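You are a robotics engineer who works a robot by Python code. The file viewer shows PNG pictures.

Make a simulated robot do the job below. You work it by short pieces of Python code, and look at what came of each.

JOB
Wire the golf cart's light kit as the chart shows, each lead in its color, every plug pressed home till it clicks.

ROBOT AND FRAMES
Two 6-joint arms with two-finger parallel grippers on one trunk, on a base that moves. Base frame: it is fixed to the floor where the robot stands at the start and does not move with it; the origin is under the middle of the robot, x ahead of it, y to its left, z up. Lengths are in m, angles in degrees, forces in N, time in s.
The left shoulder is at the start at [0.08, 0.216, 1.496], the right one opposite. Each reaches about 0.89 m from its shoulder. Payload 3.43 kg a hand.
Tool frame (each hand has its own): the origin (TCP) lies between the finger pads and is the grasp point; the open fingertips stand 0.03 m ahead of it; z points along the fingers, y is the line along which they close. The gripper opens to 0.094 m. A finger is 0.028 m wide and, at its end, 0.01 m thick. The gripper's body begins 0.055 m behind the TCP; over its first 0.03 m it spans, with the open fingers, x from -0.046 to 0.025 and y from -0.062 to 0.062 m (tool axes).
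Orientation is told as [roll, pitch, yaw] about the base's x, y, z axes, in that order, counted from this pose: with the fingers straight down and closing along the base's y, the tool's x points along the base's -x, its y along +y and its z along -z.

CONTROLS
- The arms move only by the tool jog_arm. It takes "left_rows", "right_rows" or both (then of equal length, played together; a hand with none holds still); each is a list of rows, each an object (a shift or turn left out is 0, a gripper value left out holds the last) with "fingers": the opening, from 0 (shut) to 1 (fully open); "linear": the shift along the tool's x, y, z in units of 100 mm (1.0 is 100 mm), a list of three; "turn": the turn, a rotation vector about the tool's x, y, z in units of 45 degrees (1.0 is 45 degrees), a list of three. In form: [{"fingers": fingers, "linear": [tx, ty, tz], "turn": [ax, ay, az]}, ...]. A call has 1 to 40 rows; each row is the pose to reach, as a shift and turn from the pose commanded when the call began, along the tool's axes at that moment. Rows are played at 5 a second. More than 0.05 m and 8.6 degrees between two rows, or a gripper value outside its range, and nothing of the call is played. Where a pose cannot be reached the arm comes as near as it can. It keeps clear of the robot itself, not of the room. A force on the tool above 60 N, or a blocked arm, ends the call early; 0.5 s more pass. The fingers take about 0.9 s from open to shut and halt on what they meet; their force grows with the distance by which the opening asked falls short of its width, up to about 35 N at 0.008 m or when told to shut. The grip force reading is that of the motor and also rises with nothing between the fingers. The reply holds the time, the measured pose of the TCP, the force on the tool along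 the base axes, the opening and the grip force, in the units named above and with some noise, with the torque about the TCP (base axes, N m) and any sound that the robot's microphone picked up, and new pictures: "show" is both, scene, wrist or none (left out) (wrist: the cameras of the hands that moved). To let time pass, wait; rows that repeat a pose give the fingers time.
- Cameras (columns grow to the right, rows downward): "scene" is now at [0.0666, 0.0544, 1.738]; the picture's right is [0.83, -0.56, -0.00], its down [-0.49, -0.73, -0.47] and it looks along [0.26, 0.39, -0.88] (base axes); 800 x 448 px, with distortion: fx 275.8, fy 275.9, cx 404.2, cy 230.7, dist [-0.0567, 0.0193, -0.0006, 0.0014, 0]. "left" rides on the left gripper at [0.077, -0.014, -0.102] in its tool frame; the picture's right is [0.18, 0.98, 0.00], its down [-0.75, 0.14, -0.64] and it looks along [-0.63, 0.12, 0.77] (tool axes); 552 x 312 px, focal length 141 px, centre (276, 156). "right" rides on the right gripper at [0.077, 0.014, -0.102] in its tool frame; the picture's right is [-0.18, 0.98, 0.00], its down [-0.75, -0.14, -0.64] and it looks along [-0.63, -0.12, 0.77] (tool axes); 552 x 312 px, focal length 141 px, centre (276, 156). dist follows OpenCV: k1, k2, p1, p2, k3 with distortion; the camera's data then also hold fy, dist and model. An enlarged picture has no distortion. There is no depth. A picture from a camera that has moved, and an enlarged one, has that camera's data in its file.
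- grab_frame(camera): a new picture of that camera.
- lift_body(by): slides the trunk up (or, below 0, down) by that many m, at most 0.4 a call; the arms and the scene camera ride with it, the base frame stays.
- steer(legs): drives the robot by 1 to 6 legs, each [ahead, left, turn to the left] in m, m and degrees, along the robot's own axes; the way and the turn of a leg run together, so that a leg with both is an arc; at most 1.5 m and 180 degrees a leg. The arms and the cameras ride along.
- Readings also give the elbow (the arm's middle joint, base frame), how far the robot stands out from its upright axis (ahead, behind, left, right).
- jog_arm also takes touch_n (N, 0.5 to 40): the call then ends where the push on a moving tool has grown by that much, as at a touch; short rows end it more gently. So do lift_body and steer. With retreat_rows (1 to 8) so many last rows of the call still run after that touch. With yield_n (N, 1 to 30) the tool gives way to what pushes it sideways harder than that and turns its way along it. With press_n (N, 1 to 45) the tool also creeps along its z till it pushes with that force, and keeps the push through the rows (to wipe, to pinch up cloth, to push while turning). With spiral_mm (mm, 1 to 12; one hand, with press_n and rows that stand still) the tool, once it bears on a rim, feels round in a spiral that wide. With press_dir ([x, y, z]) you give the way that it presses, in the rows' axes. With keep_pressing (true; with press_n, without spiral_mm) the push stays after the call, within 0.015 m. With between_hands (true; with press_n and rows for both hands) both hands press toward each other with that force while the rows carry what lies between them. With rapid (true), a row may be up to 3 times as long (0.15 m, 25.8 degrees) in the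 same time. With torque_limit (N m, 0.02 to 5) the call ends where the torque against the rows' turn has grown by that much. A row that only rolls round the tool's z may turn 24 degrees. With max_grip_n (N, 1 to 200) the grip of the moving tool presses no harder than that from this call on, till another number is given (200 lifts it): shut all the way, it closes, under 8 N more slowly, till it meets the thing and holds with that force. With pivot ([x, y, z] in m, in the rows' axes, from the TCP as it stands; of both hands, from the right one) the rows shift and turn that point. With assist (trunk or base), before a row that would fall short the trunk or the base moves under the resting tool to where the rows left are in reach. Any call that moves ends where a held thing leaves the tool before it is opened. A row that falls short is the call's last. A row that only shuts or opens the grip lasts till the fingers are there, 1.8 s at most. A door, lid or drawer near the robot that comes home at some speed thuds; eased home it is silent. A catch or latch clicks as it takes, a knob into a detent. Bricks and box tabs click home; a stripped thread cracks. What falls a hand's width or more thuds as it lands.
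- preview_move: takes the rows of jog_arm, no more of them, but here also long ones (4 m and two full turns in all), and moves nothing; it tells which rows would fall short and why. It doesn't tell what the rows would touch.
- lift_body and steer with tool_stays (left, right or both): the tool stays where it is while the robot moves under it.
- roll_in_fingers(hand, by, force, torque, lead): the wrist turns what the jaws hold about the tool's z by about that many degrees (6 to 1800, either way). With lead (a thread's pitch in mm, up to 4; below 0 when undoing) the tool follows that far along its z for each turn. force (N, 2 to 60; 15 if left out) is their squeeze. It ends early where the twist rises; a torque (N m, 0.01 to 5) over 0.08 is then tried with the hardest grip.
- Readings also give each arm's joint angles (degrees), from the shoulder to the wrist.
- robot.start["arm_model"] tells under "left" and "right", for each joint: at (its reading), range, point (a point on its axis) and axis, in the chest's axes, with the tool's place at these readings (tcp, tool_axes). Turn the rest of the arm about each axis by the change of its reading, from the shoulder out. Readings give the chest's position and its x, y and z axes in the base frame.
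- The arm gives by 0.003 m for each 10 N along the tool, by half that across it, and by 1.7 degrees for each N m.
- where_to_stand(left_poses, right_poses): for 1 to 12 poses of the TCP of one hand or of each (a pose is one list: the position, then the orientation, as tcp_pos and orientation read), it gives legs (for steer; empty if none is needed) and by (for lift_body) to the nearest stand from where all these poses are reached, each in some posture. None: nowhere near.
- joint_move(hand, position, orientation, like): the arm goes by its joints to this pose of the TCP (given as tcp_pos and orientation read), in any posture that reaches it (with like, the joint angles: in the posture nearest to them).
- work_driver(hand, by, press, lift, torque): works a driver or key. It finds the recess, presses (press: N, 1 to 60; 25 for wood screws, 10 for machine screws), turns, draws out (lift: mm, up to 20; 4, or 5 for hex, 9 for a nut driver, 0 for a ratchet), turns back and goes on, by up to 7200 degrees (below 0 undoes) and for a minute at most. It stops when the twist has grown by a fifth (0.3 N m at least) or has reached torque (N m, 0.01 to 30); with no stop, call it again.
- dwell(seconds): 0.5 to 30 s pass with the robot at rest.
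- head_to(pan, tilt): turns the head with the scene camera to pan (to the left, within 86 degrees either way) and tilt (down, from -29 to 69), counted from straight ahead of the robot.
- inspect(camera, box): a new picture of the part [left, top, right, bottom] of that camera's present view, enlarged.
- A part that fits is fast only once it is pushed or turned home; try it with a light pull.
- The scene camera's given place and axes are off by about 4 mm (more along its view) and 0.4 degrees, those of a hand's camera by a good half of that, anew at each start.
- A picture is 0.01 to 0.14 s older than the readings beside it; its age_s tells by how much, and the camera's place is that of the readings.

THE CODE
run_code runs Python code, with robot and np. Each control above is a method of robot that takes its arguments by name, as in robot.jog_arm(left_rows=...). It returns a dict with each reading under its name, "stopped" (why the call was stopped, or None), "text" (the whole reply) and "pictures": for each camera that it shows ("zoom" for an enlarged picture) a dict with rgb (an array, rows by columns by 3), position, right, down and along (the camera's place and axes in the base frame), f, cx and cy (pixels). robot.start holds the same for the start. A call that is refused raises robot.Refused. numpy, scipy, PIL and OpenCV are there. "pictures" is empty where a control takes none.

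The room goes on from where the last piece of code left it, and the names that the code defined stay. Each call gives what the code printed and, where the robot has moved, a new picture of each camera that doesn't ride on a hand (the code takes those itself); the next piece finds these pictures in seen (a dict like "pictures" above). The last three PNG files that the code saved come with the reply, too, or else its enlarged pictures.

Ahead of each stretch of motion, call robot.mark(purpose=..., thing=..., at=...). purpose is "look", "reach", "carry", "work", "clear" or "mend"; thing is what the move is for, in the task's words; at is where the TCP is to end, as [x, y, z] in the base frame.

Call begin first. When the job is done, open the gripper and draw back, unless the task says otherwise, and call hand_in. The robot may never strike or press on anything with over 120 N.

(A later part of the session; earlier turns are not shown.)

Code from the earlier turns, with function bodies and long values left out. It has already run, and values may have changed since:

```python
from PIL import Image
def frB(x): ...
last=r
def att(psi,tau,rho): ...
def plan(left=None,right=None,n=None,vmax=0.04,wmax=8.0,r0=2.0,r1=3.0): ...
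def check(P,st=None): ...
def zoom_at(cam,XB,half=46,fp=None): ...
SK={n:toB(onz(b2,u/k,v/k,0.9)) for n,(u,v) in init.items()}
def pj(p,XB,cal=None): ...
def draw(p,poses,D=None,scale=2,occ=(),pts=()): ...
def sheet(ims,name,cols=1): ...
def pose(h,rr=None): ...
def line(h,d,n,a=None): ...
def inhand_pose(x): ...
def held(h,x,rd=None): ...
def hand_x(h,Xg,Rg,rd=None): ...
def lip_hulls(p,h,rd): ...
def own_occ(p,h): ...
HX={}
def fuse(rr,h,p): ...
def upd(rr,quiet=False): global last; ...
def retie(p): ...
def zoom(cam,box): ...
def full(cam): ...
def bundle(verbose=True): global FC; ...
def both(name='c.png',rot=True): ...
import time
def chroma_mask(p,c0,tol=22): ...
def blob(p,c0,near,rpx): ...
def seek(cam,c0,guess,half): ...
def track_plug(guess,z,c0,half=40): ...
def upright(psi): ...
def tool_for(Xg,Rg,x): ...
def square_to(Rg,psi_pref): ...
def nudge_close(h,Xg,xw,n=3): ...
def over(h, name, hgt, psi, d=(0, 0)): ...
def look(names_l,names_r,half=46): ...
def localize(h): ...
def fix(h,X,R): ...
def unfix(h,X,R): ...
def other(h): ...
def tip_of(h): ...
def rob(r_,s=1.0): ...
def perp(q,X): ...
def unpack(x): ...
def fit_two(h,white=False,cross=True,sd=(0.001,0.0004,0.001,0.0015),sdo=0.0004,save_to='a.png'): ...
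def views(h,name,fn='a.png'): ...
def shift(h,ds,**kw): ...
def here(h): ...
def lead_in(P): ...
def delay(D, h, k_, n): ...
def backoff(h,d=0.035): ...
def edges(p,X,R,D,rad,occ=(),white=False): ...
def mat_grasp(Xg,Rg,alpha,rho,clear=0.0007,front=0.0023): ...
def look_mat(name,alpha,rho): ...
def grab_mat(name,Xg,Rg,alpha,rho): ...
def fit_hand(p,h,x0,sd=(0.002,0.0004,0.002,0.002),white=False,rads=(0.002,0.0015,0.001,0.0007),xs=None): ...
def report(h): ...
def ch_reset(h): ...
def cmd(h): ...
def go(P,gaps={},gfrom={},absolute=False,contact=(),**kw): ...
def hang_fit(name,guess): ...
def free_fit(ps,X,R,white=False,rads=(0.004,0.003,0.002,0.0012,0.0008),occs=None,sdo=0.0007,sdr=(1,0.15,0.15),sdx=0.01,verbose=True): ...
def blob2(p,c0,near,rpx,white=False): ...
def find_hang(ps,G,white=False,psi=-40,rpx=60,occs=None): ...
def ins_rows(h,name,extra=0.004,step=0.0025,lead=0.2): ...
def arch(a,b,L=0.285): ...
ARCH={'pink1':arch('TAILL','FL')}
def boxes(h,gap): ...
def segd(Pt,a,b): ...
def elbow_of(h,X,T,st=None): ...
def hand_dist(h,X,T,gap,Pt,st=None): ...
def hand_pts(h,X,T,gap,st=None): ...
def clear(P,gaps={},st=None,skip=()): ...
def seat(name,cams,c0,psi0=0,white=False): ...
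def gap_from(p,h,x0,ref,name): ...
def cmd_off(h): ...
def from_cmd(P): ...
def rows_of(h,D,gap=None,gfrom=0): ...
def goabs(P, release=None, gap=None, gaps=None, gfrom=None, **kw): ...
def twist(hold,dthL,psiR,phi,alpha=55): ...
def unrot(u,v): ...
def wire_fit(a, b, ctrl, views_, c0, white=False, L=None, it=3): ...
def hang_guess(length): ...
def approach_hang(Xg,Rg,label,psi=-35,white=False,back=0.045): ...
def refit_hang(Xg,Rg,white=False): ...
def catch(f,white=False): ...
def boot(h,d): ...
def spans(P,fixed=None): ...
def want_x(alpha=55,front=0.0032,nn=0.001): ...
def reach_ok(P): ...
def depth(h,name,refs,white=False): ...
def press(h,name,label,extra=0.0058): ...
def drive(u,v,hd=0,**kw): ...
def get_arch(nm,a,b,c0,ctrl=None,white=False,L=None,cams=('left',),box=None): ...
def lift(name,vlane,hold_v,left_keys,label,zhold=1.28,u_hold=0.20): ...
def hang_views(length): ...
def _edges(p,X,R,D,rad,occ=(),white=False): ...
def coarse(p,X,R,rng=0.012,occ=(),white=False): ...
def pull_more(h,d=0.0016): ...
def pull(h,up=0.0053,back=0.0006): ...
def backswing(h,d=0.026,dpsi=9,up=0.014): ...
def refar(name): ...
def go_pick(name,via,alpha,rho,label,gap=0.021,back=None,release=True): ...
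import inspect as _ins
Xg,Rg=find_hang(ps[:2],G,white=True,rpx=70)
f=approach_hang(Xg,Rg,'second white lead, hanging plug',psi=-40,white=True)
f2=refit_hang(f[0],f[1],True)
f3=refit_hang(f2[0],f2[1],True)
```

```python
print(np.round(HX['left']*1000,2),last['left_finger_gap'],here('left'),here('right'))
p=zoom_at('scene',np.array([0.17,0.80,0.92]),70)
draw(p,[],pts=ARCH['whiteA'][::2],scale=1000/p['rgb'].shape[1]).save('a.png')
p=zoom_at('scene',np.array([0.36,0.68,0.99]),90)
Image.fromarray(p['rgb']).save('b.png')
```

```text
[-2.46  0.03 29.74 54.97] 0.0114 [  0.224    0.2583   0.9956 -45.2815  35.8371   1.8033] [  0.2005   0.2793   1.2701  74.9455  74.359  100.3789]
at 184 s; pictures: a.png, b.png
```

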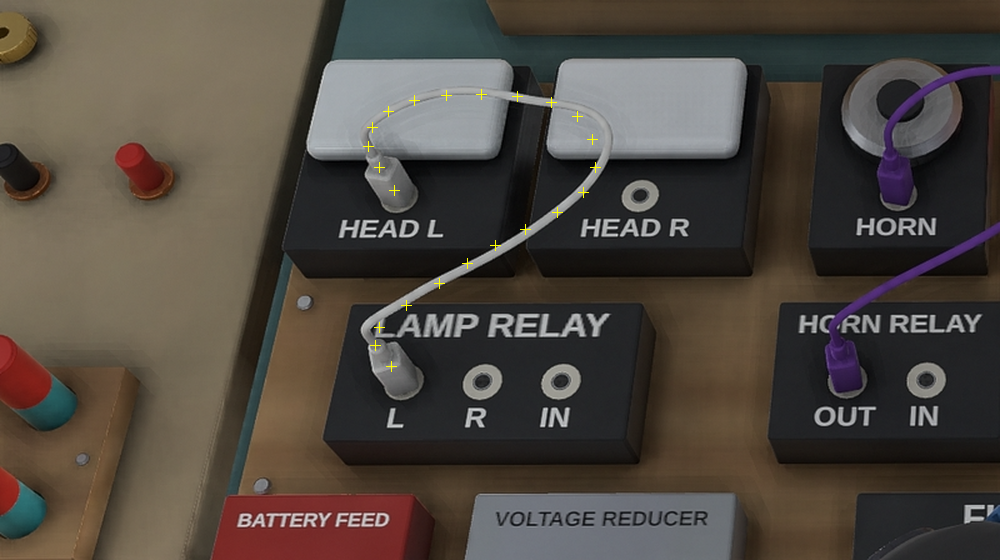

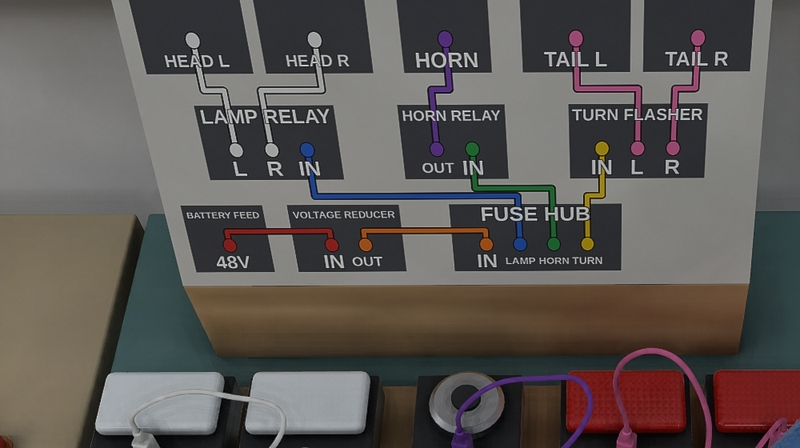

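```python
S='HEADR'
Lk=[((0.12,0.35,1.0),(-38,35,0)),((0.052,0.46,0.995),(-30,35,0)),((0.05,0.62,0.995),(-15,35,0)),((0.085,0.712,0.99),(0,35,0)),over('left',S,0.022,8,(-0.055,-0.042)),over('left',S,0.012,12,(-0.008,-0.028)),over('left',S,0.010,12)]
Rk=[((0.175,0.24,1.17),(66,71,72)),((0.09,0.33,1.05),(52,54,27)),((0.035,0.50,1.0),(40,40,3)),over('right',(0.07,0.615,0.93),0.0,38)]
P=plan(left=Lk,right=Rk,vmax=0.036,r1=5)
check(P); clear(P); spans(P); print(reach_ok(P))
print(np.round(P['left'],3)); print(np.round(P['right'],3))
for i,d in enumerate(P['left']):
    print(i,[ (nm,round(hand_dist('left',d[:3],att(*d[3:]),0.0114,A,None)[0]*1000)) for nm,A in ARCH.items() if nm in('whiteA','purple')])
```

```text
left 23 rows; margin 7.3 max step 8.9 end [ -4.  -3.   0. 113.  -9. -76.  15.]
right 23 rows; margin 2.0 max step 12.1 end [-47.  -9.   0. 125.  -5. -82.   8.]
   left to purple 28 mm body row 18 | end 57 camera
   left to whiteA -13 mm fingers row 22 | end -13 fingers
   hands apart 53 mm camera row 19
   boot to boot mm [261, 238, 218, 206, 203, 204, 207, 211, 212, 212, 214, 218, 223, 228, 233, 237, 224, 213, 210, 213, 216, 216, 216]
every row is in reach
True
[[  0.214   0.265   0.996 -44.715  35.73    1.572]
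 [  0.192   0.281   0.998 -43.394  35.496   1.068]
 [  0.165   0.303   0.999 -41.608  35.236   0.508]
 [  0.14    0.328   1.    -39.711  35.056   0.121]
 [  0.117   0.354   1.    -37.704  35.      0.   ]
 [  0.094   0.38    0.999 -35.801  35.      0.   ]
 [  0.072   0.408   0.997 -33.882  35.      0.   ]
 [  0.056   0.439   0.995 -31.659  35.      0.   ]
 [  0.052   0.473   0.995 -28.942  35.      0.   ]
 [  0.051   0.508   0.995 -26.074  35.      0.   ]
 [  0.05    0.543   0.995 -23.029  35.      0.   ]
 [  0.05    0.578   0.995 -19.679  35.      0.   ]
 [  0.05    0.613   0.995 -15.853  35.      0.   ]
 [  0.053   0.648   0.995 -11.531  35.      0.   ]
 [  0.063   0.681   0.993  -6.857  35.      0.   ]
 [  0.081   0.71    0.991  -0.952  35.      0.   ]
 [  0.112   0.715   0.976   4.067  35.015   0.   ]
 [  0.143   0.716   0.959   7.183  35.031   0.   ]
 [  0.173   0.72    0.951  10.104  35.032   0.   ]
 [  0.196   0.728   0.947  11.932  35.032   0.   ]
 [  0.204   0.743   0.945  12.     35.032   0.   ]
 [  0.206   0.754   0.944  12.     35.032   0.   ]
 [  0.206   0.758   0.944  12.     35.032   0.   ]]
[[ 0.199  0.273  1.261 74.19  74.268 97.993]
 [ 0.195  0.261  1.24  72.426 73.881 92.415]
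 [ 0.189  0.249  1.214 70.144 73.073 85.183]
 [ 0.182  0.242  1.189 67.866 72.005 77.948]
 [ 0.173  0.24   1.166 65.594 70.759 70.696]
 [ 0.163  0.244  1.145 63.433 69.023 63.503]
 [ 0.151  0.253  1.125 61.373 66.766 56.401]
 [ 0.137  0.266  1.106 59.34  64.121 49.362]
 [ 0.123  0.283  1.087 57.259 61.172 42.35 ]
 [ 0.108  0.303  1.07  55.028 57.975 35.315]
 [ 0.093  0.325  1.053 52.575 54.701 28.449]
 [ 0.079  0.35   1.04  49.957 51.692 22.256]
 [ 0.067  0.377  1.031 47.512 49.092 17.061]
 [ 0.055  0.405  1.023 45.264 46.718 12.574]
 [ 0.046  0.434  1.016 43.238 44.488  8.719]
 [ 0.039  0.464  1.009 41.5   42.369  5.554]
 [ 0.035  0.494  1.001 40.179 40.357  3.288]
 [ 0.036  0.525  0.994 39.288 38.502  1.881]
 [ 0.04   0.552  0.987 38.62  37.003  0.852]
 [ 0.044  0.573  0.982 38.241 35.948  0.293]
 [ 0.048  0.588  0.979 38.069 35.25   0.064]
 [ 0.051  0.598  0.977 38.011 34.846  0.005]
 [ 0.052  0.601  0.976 38.    34.699  0.   ]]
0 [('purple', 192), ('whiteA', 326)]
1 [('purple', 192), ('whiteA', 324)]
2 [('purple', 178), ('whiteA', 322)]
3 [('purple', 164), ('whiteA', 321)]
4 [('purple', 152), ('whiteA', 322)]
5 [('purple', 145), ('whiteA', 325)]
6 [('purple', 144), ('whiteA', 323)]
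7 [('purple', 139), ('whiteA', 305)]
8 [('purple', 124), ('whiteA', 282)]
9 [('purple', 105), ('whiteA', 258)]
10 [('purple', 89), ('whiteA', 236)]
11 [('purple', 77), ('whiteA', 214)]
12 [('purple', 65), ('whiteA', 187)]
13 [('purple', 60), ('whiteA', 158)]
14 [('purple', 56), ('whiteA', 127)]
15 [('purple', 57), ('whiteA', 94)]
16 [('purple', 44), ('whiteA', 64)]
17 [('purple', 34), ('whiteA', 40)]
18 [('purple', 28), ('whiteA', 21)]
19 [('purple', 33), ('whiteA', 9)]
20 [('purple', 47), ('whiteA', -4)]
21 [('purple', 54), ('whiteA', -12)]
22 [('purple', 57), ('whiteA', -13)]
at 184 s; pictures: scene
```

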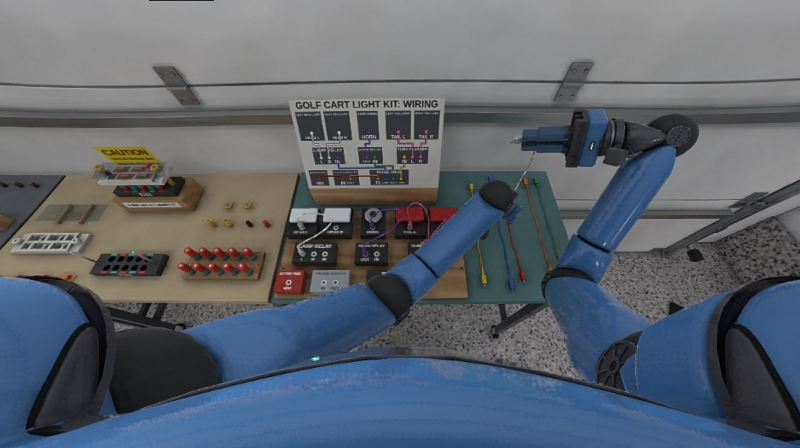

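```python
Rk=[((0.175,0.24,1.17),(66,71,72)),((0.09,0.33,1.05),(52,54,27)),((0.042,0.50,1.0),(40,40,3)),over('right',(0.07,0.615,0.93),0.0,38)]
P=plan(left=Lk,right=Rk,vmax=0.036,r1=5)
check(P); clear(P); spans(P); assert reach_ok(P)
robot.mark(purpose='carry',thing='second white lead to HEAD R',at=frB(P['left'][-1,:3]).tolist())
goabs(P)
both()
```

```text
left 23 rows; margin 7.3 max step 8.9 end [ -4.  -3.   0. 113.  -9. -76.  15.]
right 23 rows; margin 2.0 max step 11.6 end [-47.  -9.   0. 125.  -5. -82.   8.]
   left to purple 28 mm body row 18 | end 57 camera
   left to whiteA -13 mm fingers row 22 | end -13 fingers
   hands apart 54 mm camera row 19
   boot to boot mm [261, 239, 218, 207, 204, 205, 208, 212, 213, 214, 216, 219, 224, 229, 234, 237, 222, 210, 208, 211, 215, 216, 216]
every row is in reach
t 189.0 stopped None stand [-0.3147  0.5386  0.0218  1.4014]
  left [0.2077 0.7567 0.9443] [11.9 34.9  0. ] F [-2.5 -2.1 -0.7] gap 0.0114 35.1 q [-3.6, -2.9, 0.0, 113.2, -8.9, -76.6, 14.8]
  right [0.0522 0.6019 0.9755] [37.8 34.9 -0.2] F [3.3 0.7 1.6] gap 0.0114 34.7 q [-46.8, -8.4, 0.0, 124.7, -5.3, -81.6, 7.9]
  > left joints allow a turn about the tool's z of: [180.0, -150.0]
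  > right joints allow a turn about the tool's z of: [160.0, -180.0]
   left measured - commanded mm [ 1.5 -1.1  0.2] deg [-0.04  0.18 -0.13] 5
   right measured - commanded mm [ 0.1  0.8 -0.6] deg [ 0.04 -0.28 -0.  ] 6
at 189 s; pictures: scene, c.png
```

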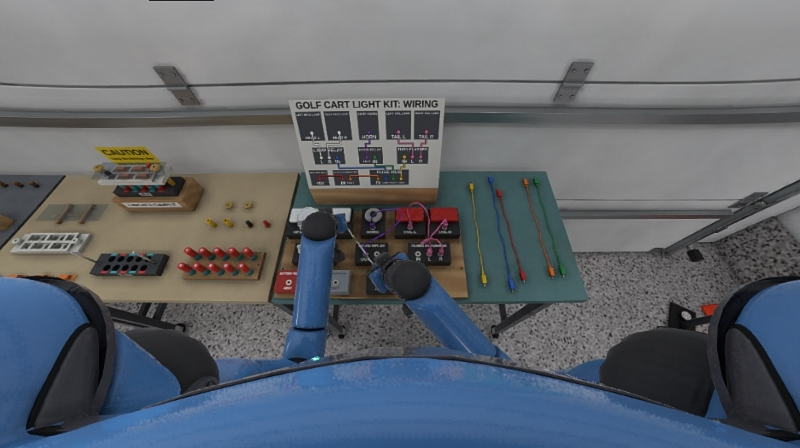

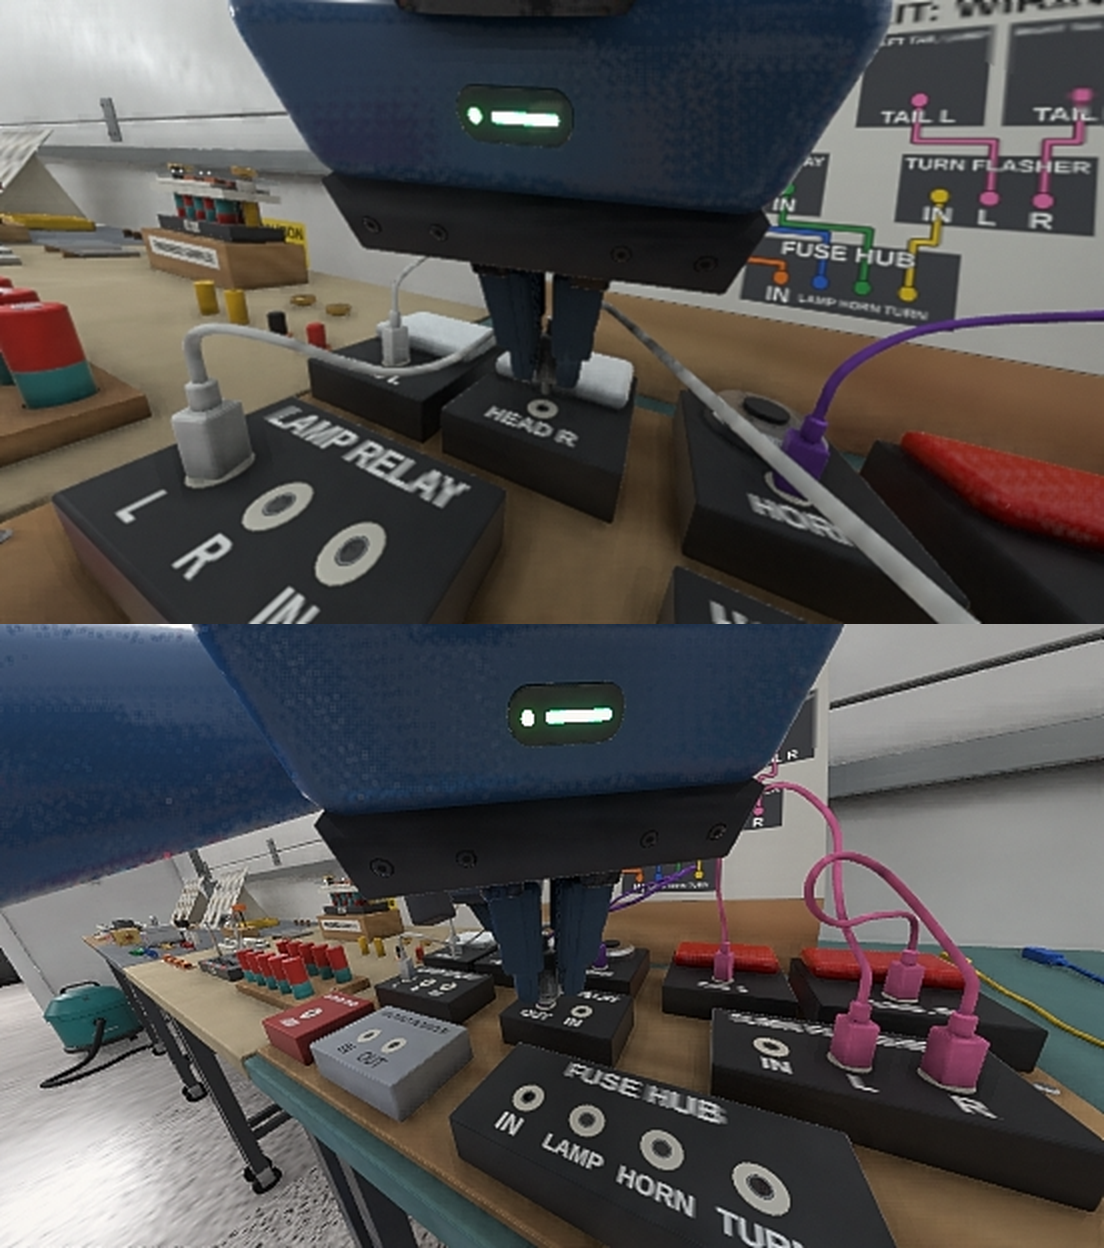

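```python
p=zoom_at('scene',np.array([0.14,0.68,0.98]),50)
bl=boot('left',here('left')); br=boot('right',here('right')); print(bl,br)
draw(p,[],pts=[bl,br],scale=1100/p['rgb'].shape[1]).save('a.png')
q=zoom_at('right',held('right',HX['right'])[0]+[0,0,0.02],70); q2=zoom_at('left',held('left',HX['left'])[0]+[0,0,0.02],70)
sheet([Image.fromarray(q['rgb']).rotate(180).resize((1104,624)),Image.fromarray(q2['rgb']).rotate(180).resize((1104,624))],'b.png',1)
```

```text
[0.2264 0.7607 0.9436] [0.0701 0.6158 0.9744]
at 190 s; pictures: a.png, b.png
```

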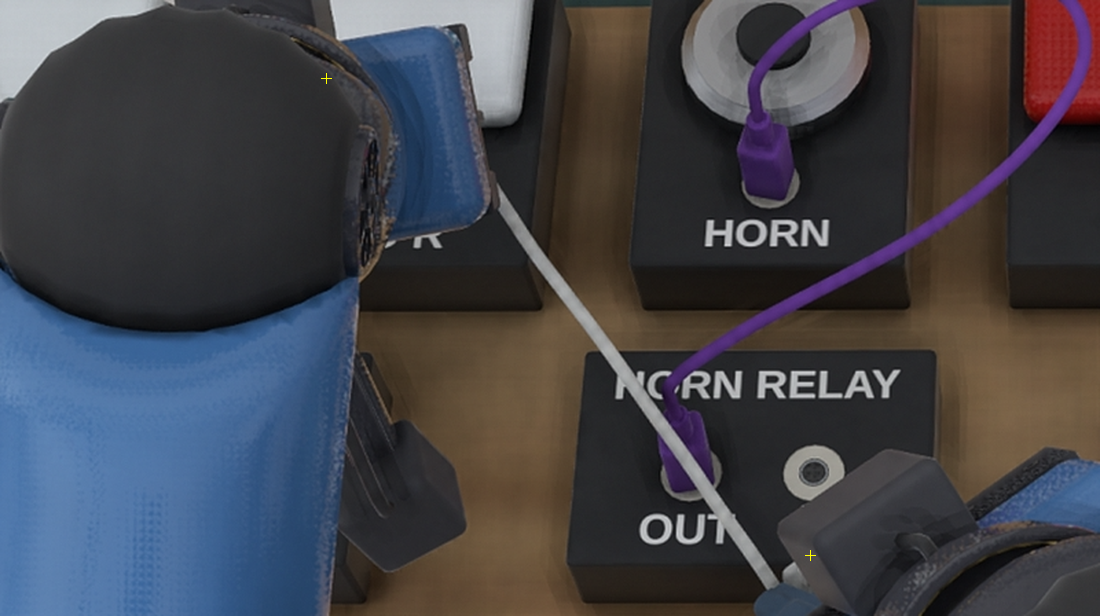

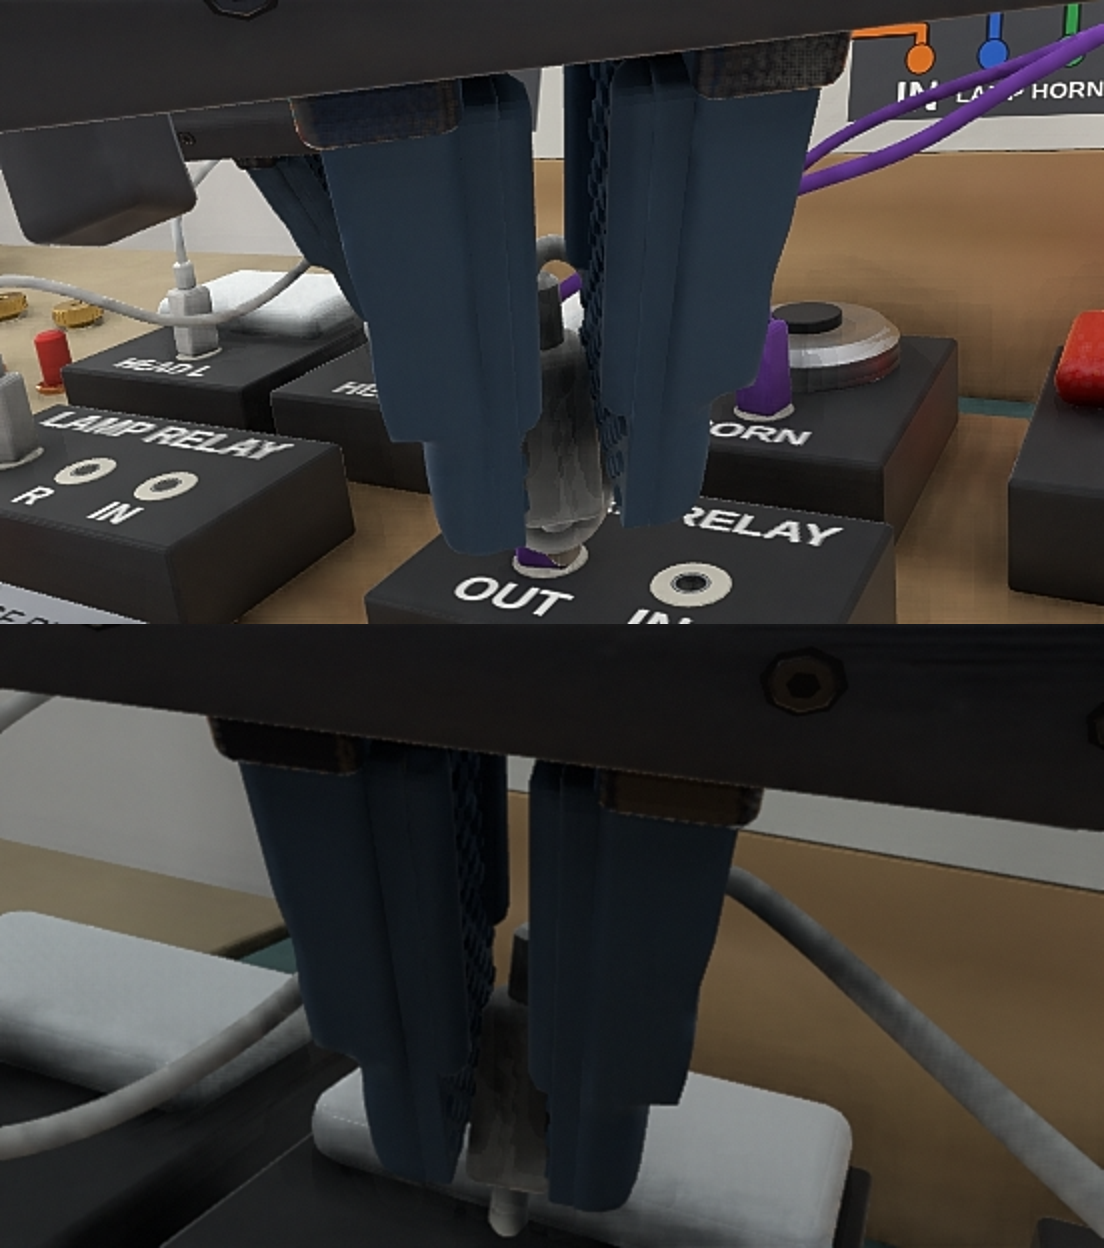

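```python
Xr,Rr=held('right',HX['right']); print(Xr,Rr[:,0])
q=zoom_at('right',Xr+[0,0,0.003],46)
im=np.clip((q['rgb']/255.)**0.6*255,0,255).astype(np.uint8); q_=dict(q); q_['rgb']=im
a=Image.fromarray(im).rotate(180).resize((1104,624),Image.LANCZOS)
b=draw(q_,[(Xr,Rr)]).rotate(180)
sheet([a,b],'a.png',1)
p=zoom_at('scene',Xr+[0,0,0.01],34)
draw(p,[(Xr,Rr)],scale=1100/p['rgb'].shape[1]).save('b.png')
pl=full('left'); print(pj(pl,Xr))
```

```text
[0.0702 0.6158 0.9521] [ 0.0049  0.0007 -1.    ]
[-9999. -9999.]
at 190 s; pictures: a.png, b.png
```

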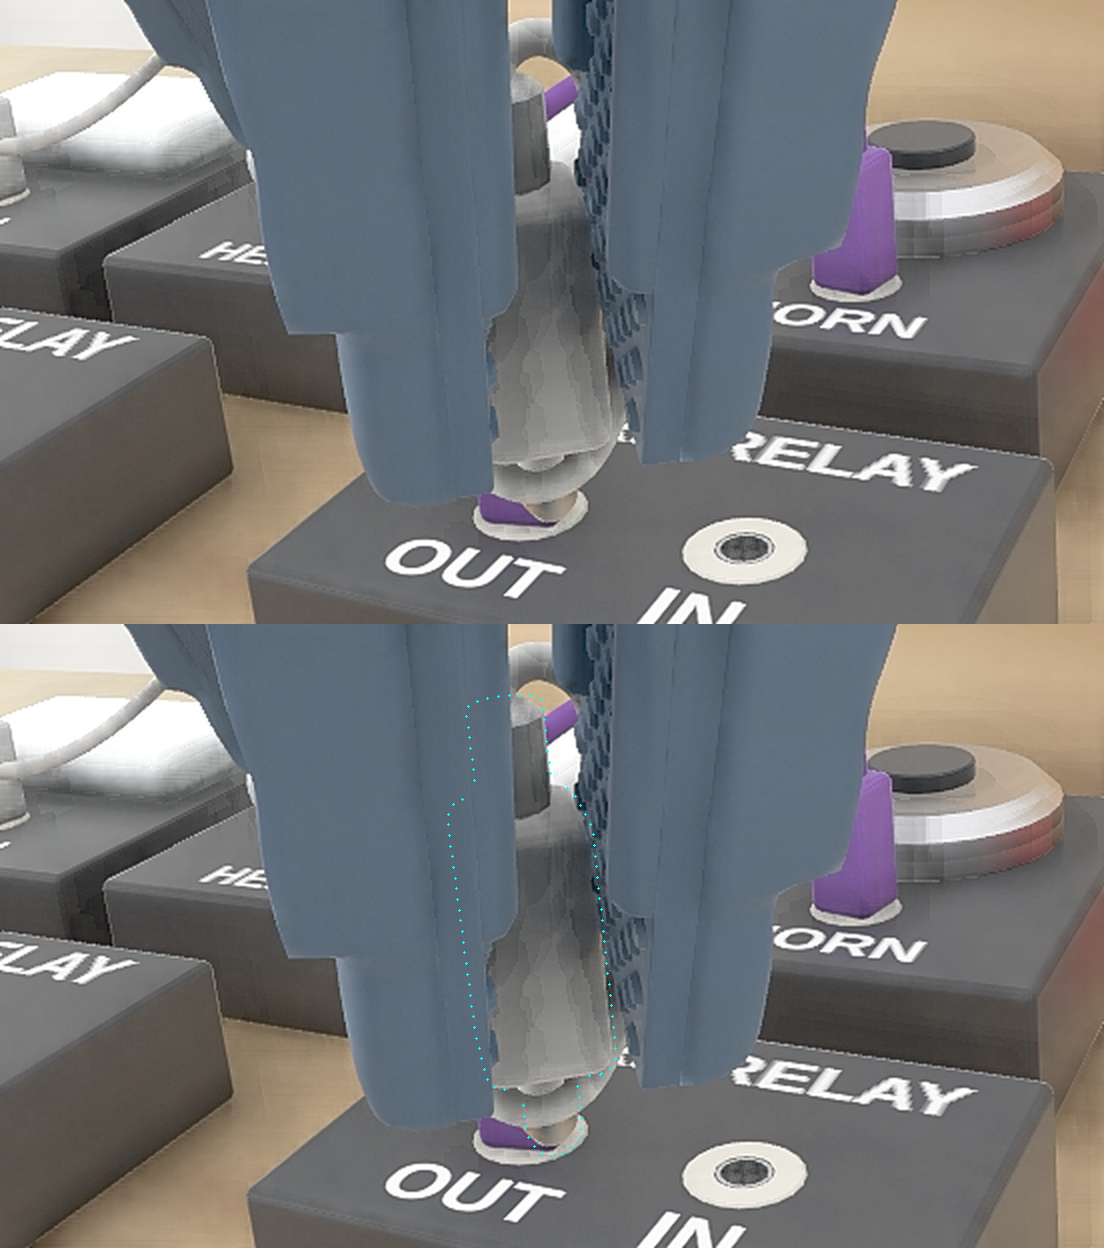

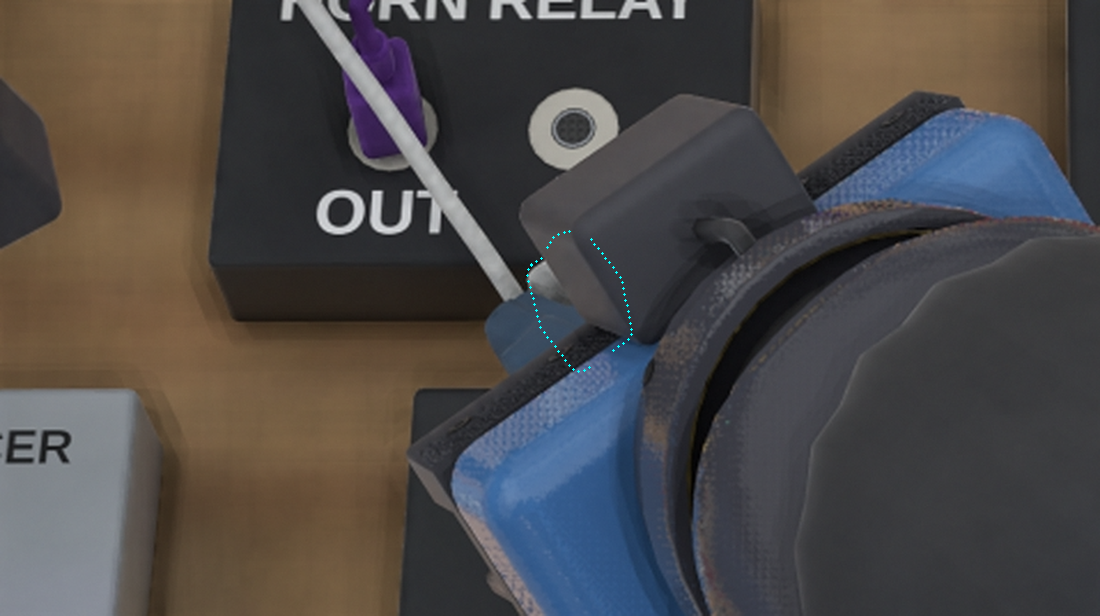

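```python
def plug_at(h,Xc,a):
    T=att(*a); return np.array(Xc)-T@inhand_pose(HX[h])[0],tuple(a)
for tau in (70,80,90):
  for Xc in ([0.069,0.615,1.005],[0.075,0.62,1.02]):
    k=plug_at('right',Xc,(42,tau,0)); P=plan(right=[k],vmax=0.02,wmax=7); print(tau,Xc,np.round(k[0],3)); check(P); clear(P); print(reach_ok(P))
    d=[]
    for r_ in P['right']:
        T=att(*r_[3:]); x,R=inhand_pose(HX['right']); pin=r_[:3]+T@(x+R[:,0]*0.014); d.append(round(np.linalg.norm(pin-[0.226,0.761,0.955])*1000))
    print(d)
Xr,Rr=held('right',HX['right']); print(np.linalg.norm(Xr+Rr[:,0]*0.014-[0.226,0.761,0.955]))
```

```text
70 [0.069, 0.615, 1.005] [0.045 0.594 1.011]
right 8 rows; margin 19.0 max step 9.3 end [-46. -25.   0. 126.  -7. -31.   8.]
   hands apart 55 mm camera row 0
every row is in reach
True
[213, 211, 209, 208, 208, 209, 210, 210]
70 [0.075, 0.62, 1.02] [0.051 0.599 1.026]
right 8 rows; margin 18.2 max step 8.7 end [-46. -24.   0. 128.  -6. -34.   6.]
   hands apart 54 mm camera row 2
every row is in reach
True
[212, 209, 206, 204, 204, 204, 205, 206]
80 [0.069, 0.615, 1.005] [0.045 0.593 1.005]
right 9 rows; margin 20.1 max step 10.7 end [-46. -27.   0. 120. -18. -14.  18.]
   hands apart 55 mm camera row 0
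every row is in reach
True
[213, 210, 208, 206, 206, 206, 207, 208, 208]
80 [0.075, 0.62, 1.02] [0.051 0.598 1.02 ]
right 9 rows; margin 19.7 max step 10.2 end [-46. -26.   0. 122. -14. -17.  14.]
   hands apart 53 mm camera row 3
every row is in reach
True
[212, 209, 206, 203, 202, 202, 203, 204, 204]
90 [0.069, 0.615, 1.005] [0.045 0.594 1.   ]
right 11 rows; margin 20.7 max step 57.1 end [ -46.  -27.    0.  112. -136.   -6.  136.]
   hands apart 55 mm camera row 4
every row is in reach
True
[212, 210, 208, 206, 204, 203, 203, 204, 206, 207, 207]
90 [0.075, 0.62, 1.02] [0.051 0.599 1.015]
right 11 rows; margin 20.4 max step 42.2 end [ -46.  -26.    0.  114. -108.   -4.  108.]
   hands apart 53 mm camera row 4
every row is in reach
True
[212, 209, 206, 203, 201, 200, 200, 200, 202, 203, 203]
0.21360914902732506
at 190 s; pictures: scene
```

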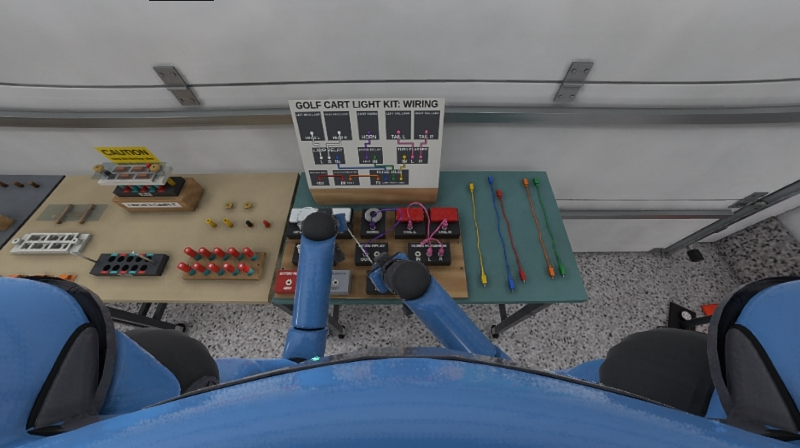

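```python
k=plug_at('right',[0.072,0.617,1.02],(44,78,0)); P=plan(right=[k],vmax=0.02,wmax=7); check(P); clear(P)
robot.mark(purpose='mend',thing='second white lead, wire hooked on its pin',at=frB(k[0]).tolist())
goabs(P)
Xr,Rr=held('right',HX['right'])
q=zoom_at('right',Xr+[0,0,0.003],70); p=zoom_at('scene',np.array([0.12,0.66,1.0]),50)
sheet([Image.fromarray(q['rgb']).rotate(180).resize((1104,624),Image.LANCZOS),Image.fromarray(p['rgb']).resize((1104,618),Image.LANCZOS)],'a.png',1)
```

```text
right 9 rows; margin 19.1 max step 9.8 end [-43. -26.   0. 124.   1. -19.  -1.]
   hands apart 55 mm camera row 3
t 192.1 stopped None stand [-0.315   0.5388  0.0218  1.4014]
  left [0.2079 0.7568 0.9444] [11.6 34.7 -0.2] F [-1.1  0.2 -0.2] gap 0.0114 35.2 q [-3.5, -2.9, 0.0, 113.3, -8.9, -76.7, 14.8]
  right [0.0466 0.5935 1.0218] [43.7 78.   0. ] F [-0.5 -0.2 -0.6] gap 0.0114 35.1 q [-43.7, -26.6, 0.0, 124.0, 0.2, -19.4, -0.2]
  > right joints allow a turn about the tool's z of: [170.0, -170.0]
   right measured - commanded mm [-1.8 -0.9  0.2] deg [-0.    0.03 -0.22] 7
at 192 s; pictures: scene, a.png
```

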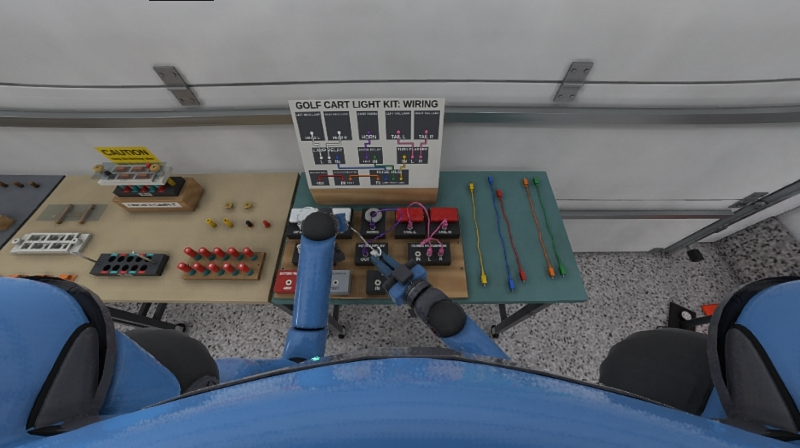

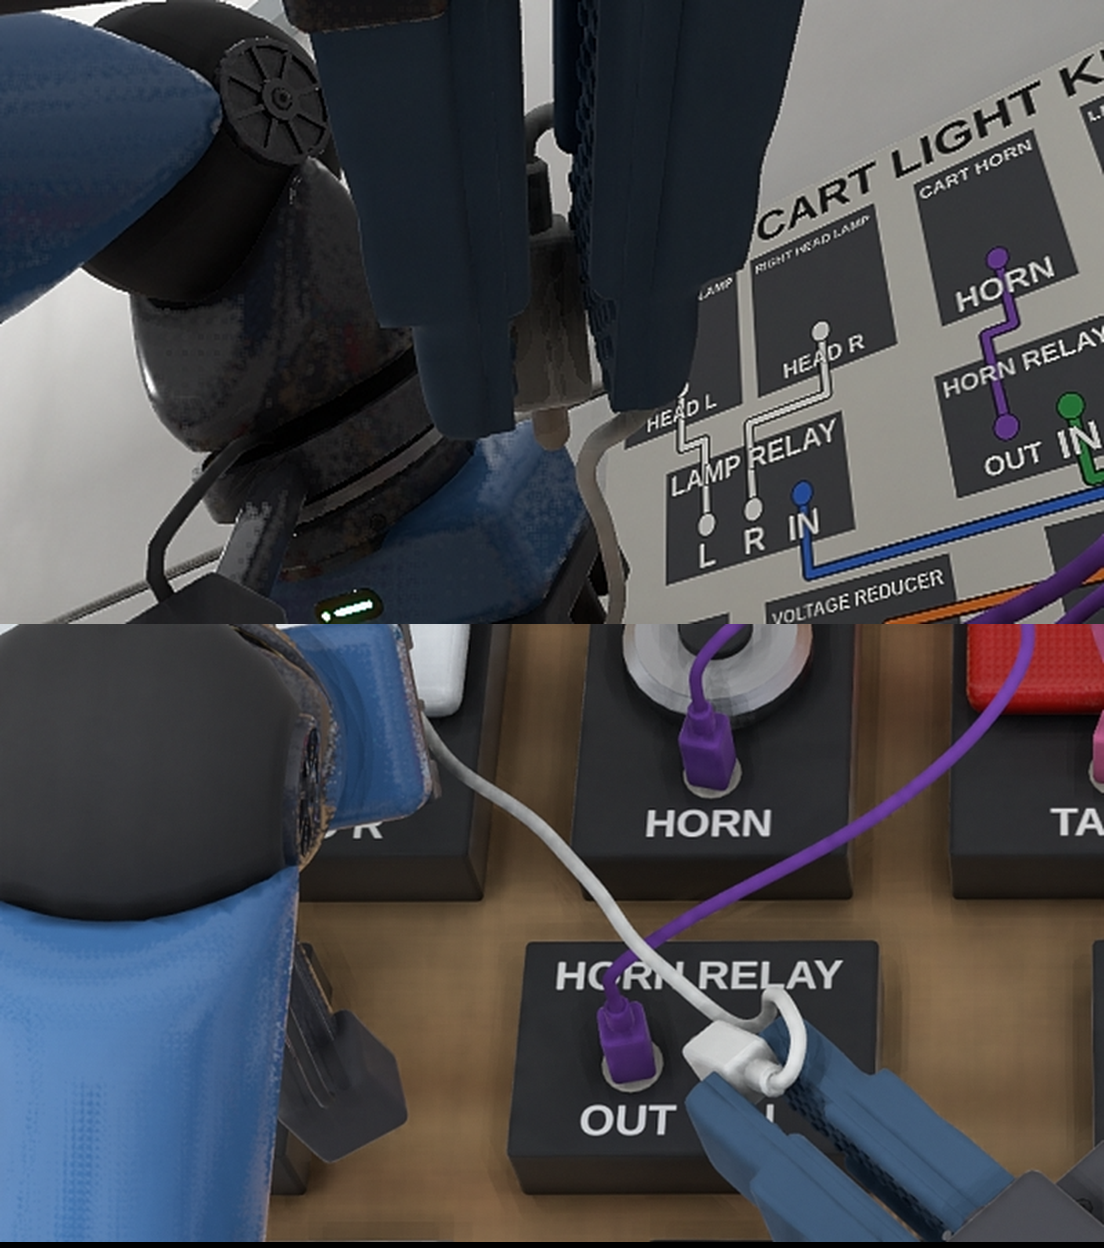

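```python
look(['HEADR','LRR','LRIN'],[]); localize('left')
print(np.round(HX['left']*1000,2))
HX['left'],ims=fit_two('left',white=True,cross=False,save_to=None); report('left')
ins_rows('left','HEADR')
pl=full('right'); print(pj(pl,held('left',HX['left'])[0]))
hl=zoom_at('left',held('left',HX['left'])[0]+[0,0,-0.012],46); hl_=dict(hl); hl_['rgb']=np.clip((hl['rgb']/255.)**0.6*255,0,255).astype(np.uint8)
sheet([draw(hl_,[held('left',HX['left'])],occ=own_occ(hl,'left')).rotate(180),Image.fromarray(pl['rgb']).rotate(180).resize((1104,624))],'a.png',1)
```

```text
left 224 [('HEADR', [1.2, -0.7], 0.96)]
left 225 [('LRR', [1.4, -0.3], 0.94)]
left 226 [('LRIN', [1.4, -0.3], 0.94)]
left located: shift mm [-1.28  0.52 -0.1 ] turn 0.04 n 3 rms 0.61
[-2.46  0.03 29.74 54.97]
left in hand [-2.17 -0.21 29.18 55.    0.    0.  ] n 53 0 rms 0.82
left plug front clear of fingertips mm 2.75 tip edge middle at n 1.31
tip over socket mm [-0.21 -1.01 10.4 ] axis [-0.004 -0.003 -1.   ]
[271.6836  59.5513]
at 192 s; pictures: a.png
```

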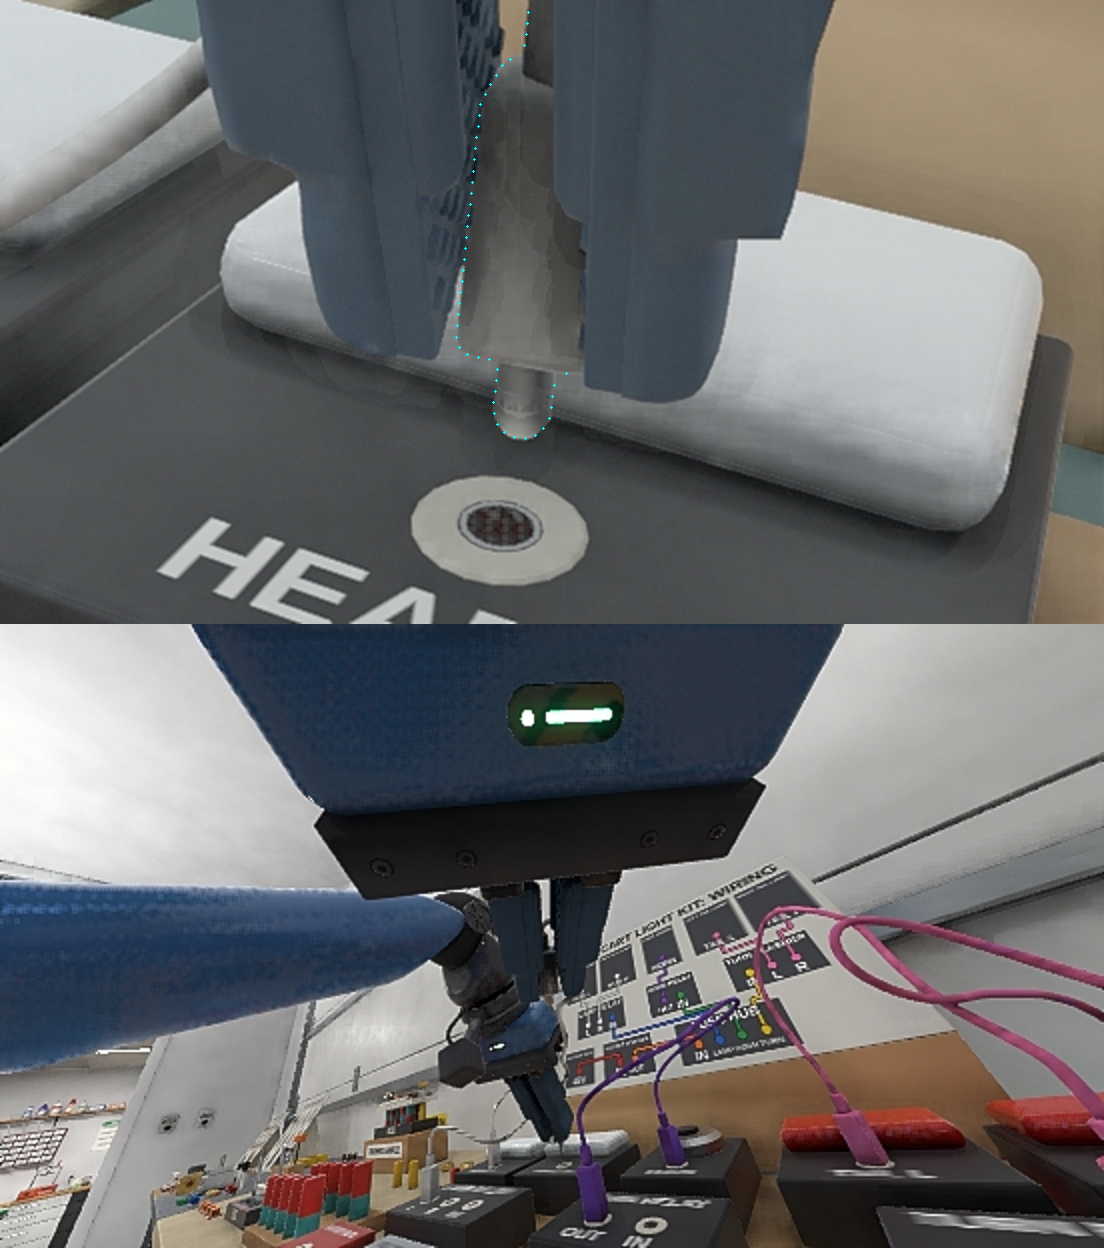

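```python
look([],['HRIN','LRIN','LRR','HEADR']); localize('right')
HX['left'],ims=fit_two('left',white=True,save_to='a.png'); report('left')
ins_rows('left','HEADR');
```

```text
right 229 [('HRIN', [4.4, 3.6], 0.9)]
right 230 []
right 231 []
right 232 []
right located: shift mm [-0.53 -1.18 -1.53] turn 0.02 n 1 rms 0.01
left in hand [-2.19 -0.26 29.16 54.76 -0.23  0.07] n 55 26 rms 0.65
left plug front clear of fingertips mm 2.67 tip edge middle at n 1.3
tip over socket mm [-0.29 -1.08 10.43] axis [-0.008 -0.004 -1.   ]
at 192 s; pictures: a.png
```

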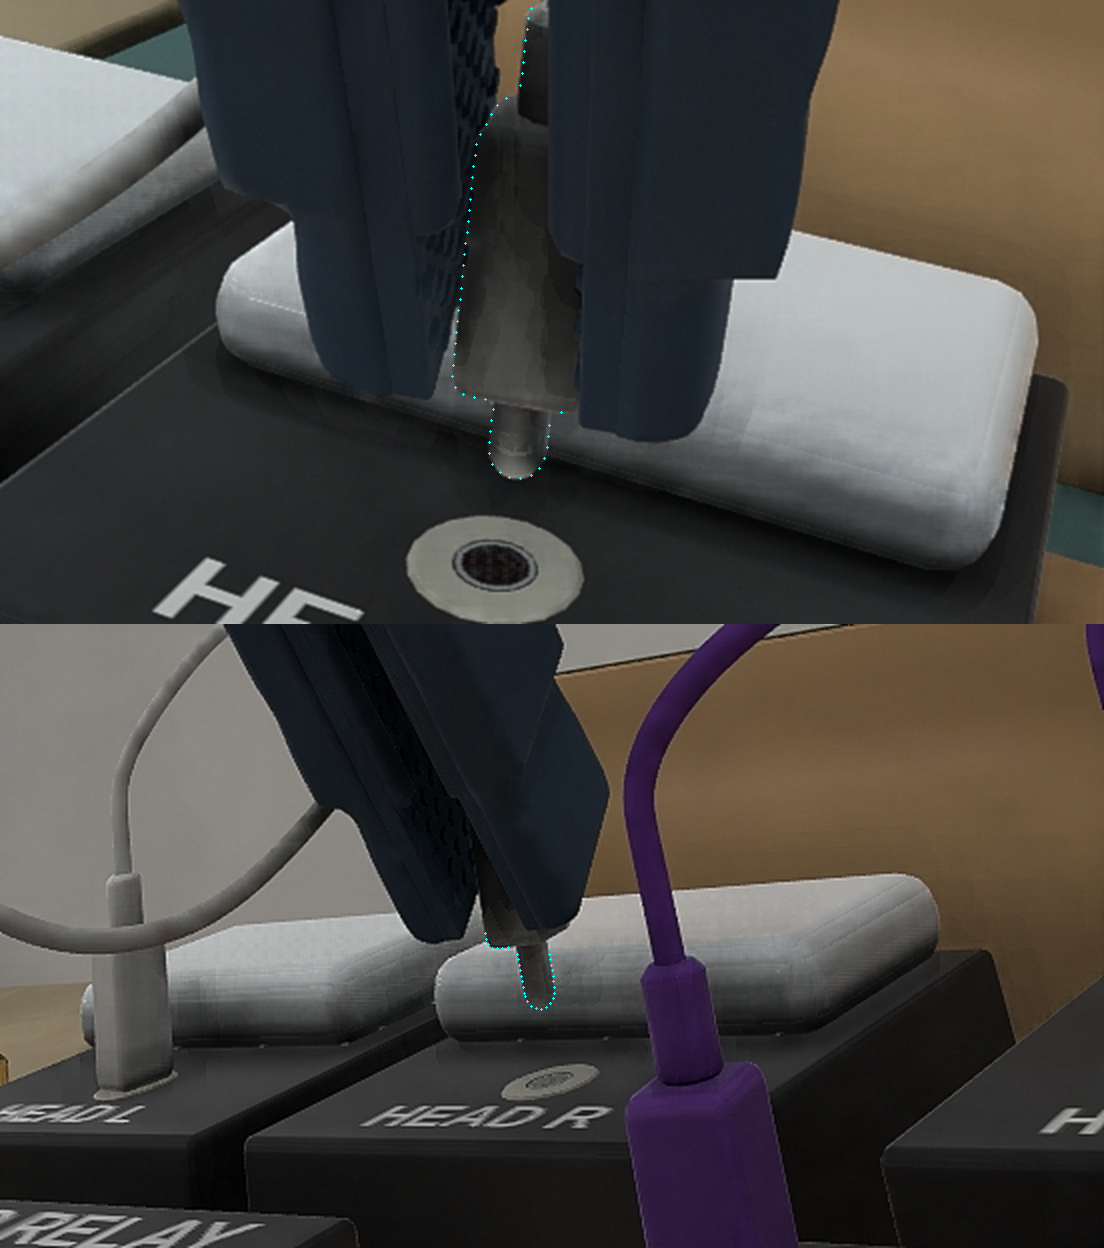

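```python
ok=press('left','HEADR','white plug into HEAD R'); print(ok)
depth('left','HEADR',['LRR','LRIN'],white=True)
```

```text
tip over socket mm [-0.29 -1.08 10.43] axis [-0.008 -0.004 -1.   ]
t 194.4 stopped None stand [-0.3182  0.5383  0.0291  1.4007]
  left [0.2055 0.7577 0.9239] [12.1 36.1  0.2] F [-5.5  1.3 15.5] gap 0.0114 34.0 q [-3.6, -4.0, 0.0, 110.0, -9.6, -71.4, 15.7]
  right [0.0442 0.5928 1.0225] [43.8 78.  -0.1] F [ 0.4  0.4 -0.8] gap 0.0114 34.8 q [-43.7, -26.5, 0.0, 123.9, 0.1, -19.5, -0.1]
  > left joints allow a turn about the tool's z of: [180.0, -150.0]
  > heard: snap
   left measured - commanded mm [-1.4 -1.2  6.1] deg [ 0.1  -0.54 -0.04] 6
from home mm [-2.32 -0.   -0.04]
t 195.5 stopped None stand [-0.3155  0.5396  0.0164  1.4001]
  left [0.2066 0.7585 0.9247] [12.  34.8  0.2] F [-3.  -1.1 -6.6] gap 0.0114 35.1 q [-3.5, -3.6, 0.0, 110.5, -9.1, -73.2, 15.3]
  right [0.0469 0.5936 1.021 ] [43.8 77.9  0. ] F [ 0.   0.3 -0.5] gap 0.0114 34.9 q [-43.7, -26.5, 0.0, 124.0, 0.1, -19.6, -0.1]
  > left joints allow a turn about the tool's z of: [180.0, -150.0]
   left measured - commanded mm [ 0.2 -0.3 -4.1] deg [-0.16  0.7  -0.12] 7
after pull, from home mm [-1.23  0.75  0.77]
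True
left located: shift mm [-0.09 -0.46 -0.47] turn 0.01 n 2 rms 0.14
left in hand [-2.44 -0.17 29.29 55.71  0.    0.  ] n 45 0 rms 0.84
HEADR front face over socket mm [ 0.15 -0.01  0.29]
at 196 s; pictures: scene, a.png
```

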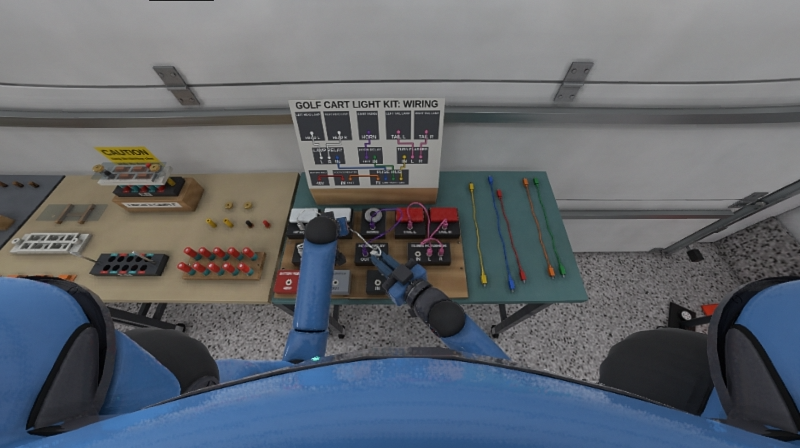

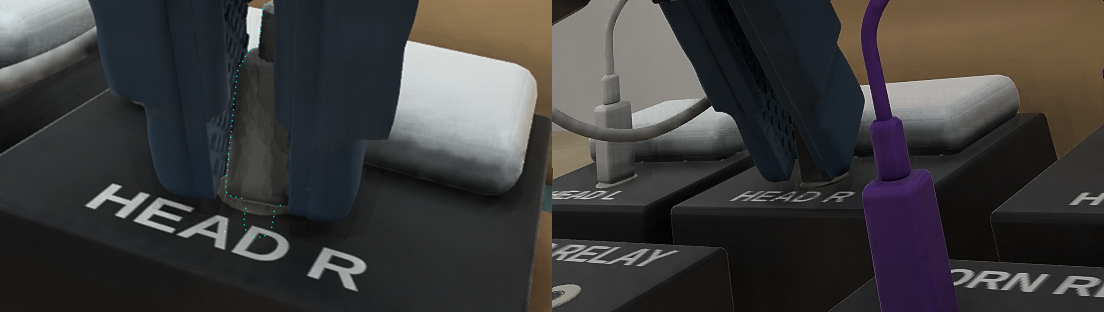

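```python
X=here('left')
P=plan(left=[backoff('left',0.05),((0.125,0.765,1.012),(2,35,0)),((0.055,0.86,1.02),(-30,36,0))],vmax=0.036,r0=3)
check(P); clear(P,{'left':0.024}); print(np.round(P['left'],3)); assert reach_ok(P)
robot.mark(purpose='clear',thing='white plug in HEAD R',at=frB(P['left'][-1,:3]).tolist())
goabs(P,release='left',gap=0.024)
p=zoom_at('scene',np.array([0.16,0.74,0.95]),60); pl=full('left')
sheet([Image.fromarray(p['rgb']).resize((1104,618),Image.LANCZOS),Image.fromarray(pl['rgb']).rotate(180).resize((1104,624))],'a.png',1)
```

```text
left 11 rows; margin 7.0 max step 14.1 end [  41.  -11.    0.  136.   36. -108.  -55.]
   left to whiteA -14 mm fingers row 0 | end 83 tips
   hands apart 60 mm camera row 2
[[  0.203   0.757   0.931  12.012  34.819   0.168]
 [  0.193   0.754   0.946  12.012  34.819   0.168]
 [  0.176   0.753   0.968  11.973  34.82    0.167]
 [  0.154   0.756   0.992   9.031  34.869   0.095]
 [  0.129   0.763   1.011   3.059  34.978   0.003]
 [  0.105   0.778   1.015  -4.213  35.152   0.   ]
 [  0.086   0.798   1.018 -11.481  35.368   0.   ]
 [  0.071   0.821   1.019 -18.748  35.607   0.   ]
 [  0.062   0.842   1.02  -24.843  35.817   0.   ]
 [  0.057   0.855   1.02  -28.594  35.95    0.   ]
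 [  0.055   0.86    1.02  -30.     36.      0.   ]]
every row is in reach
t 198.9 stopped None stand [-0.3157  0.5393  0.0218  1.4002]
  left [0.055  0.8603 1.0203] [-30.5  36.   -0.5] F [-0.4  0.8  0.5] gap 0.0241 0.0 q [41.8, -10.8, 0.0, 135.1, 36.1, -107.9, -55.3]
  right [0.047  0.5936 1.0208] [43.8 77.9  0. ] F [-0.1 -0.6 -0.1] gap 0.0114 35.4 q [-43.7, -26.5, 0.0, 123.9, 0.1, -19.5, -0.1]
  > left joints allow a turn about the tool's z of: [110.0, -220.0]
   left measured - commanded mm [-0.1  0.2  0.5] deg [-0.21  0.13 -0.03] 8
at 199 s; pictures: scene, a.png
```

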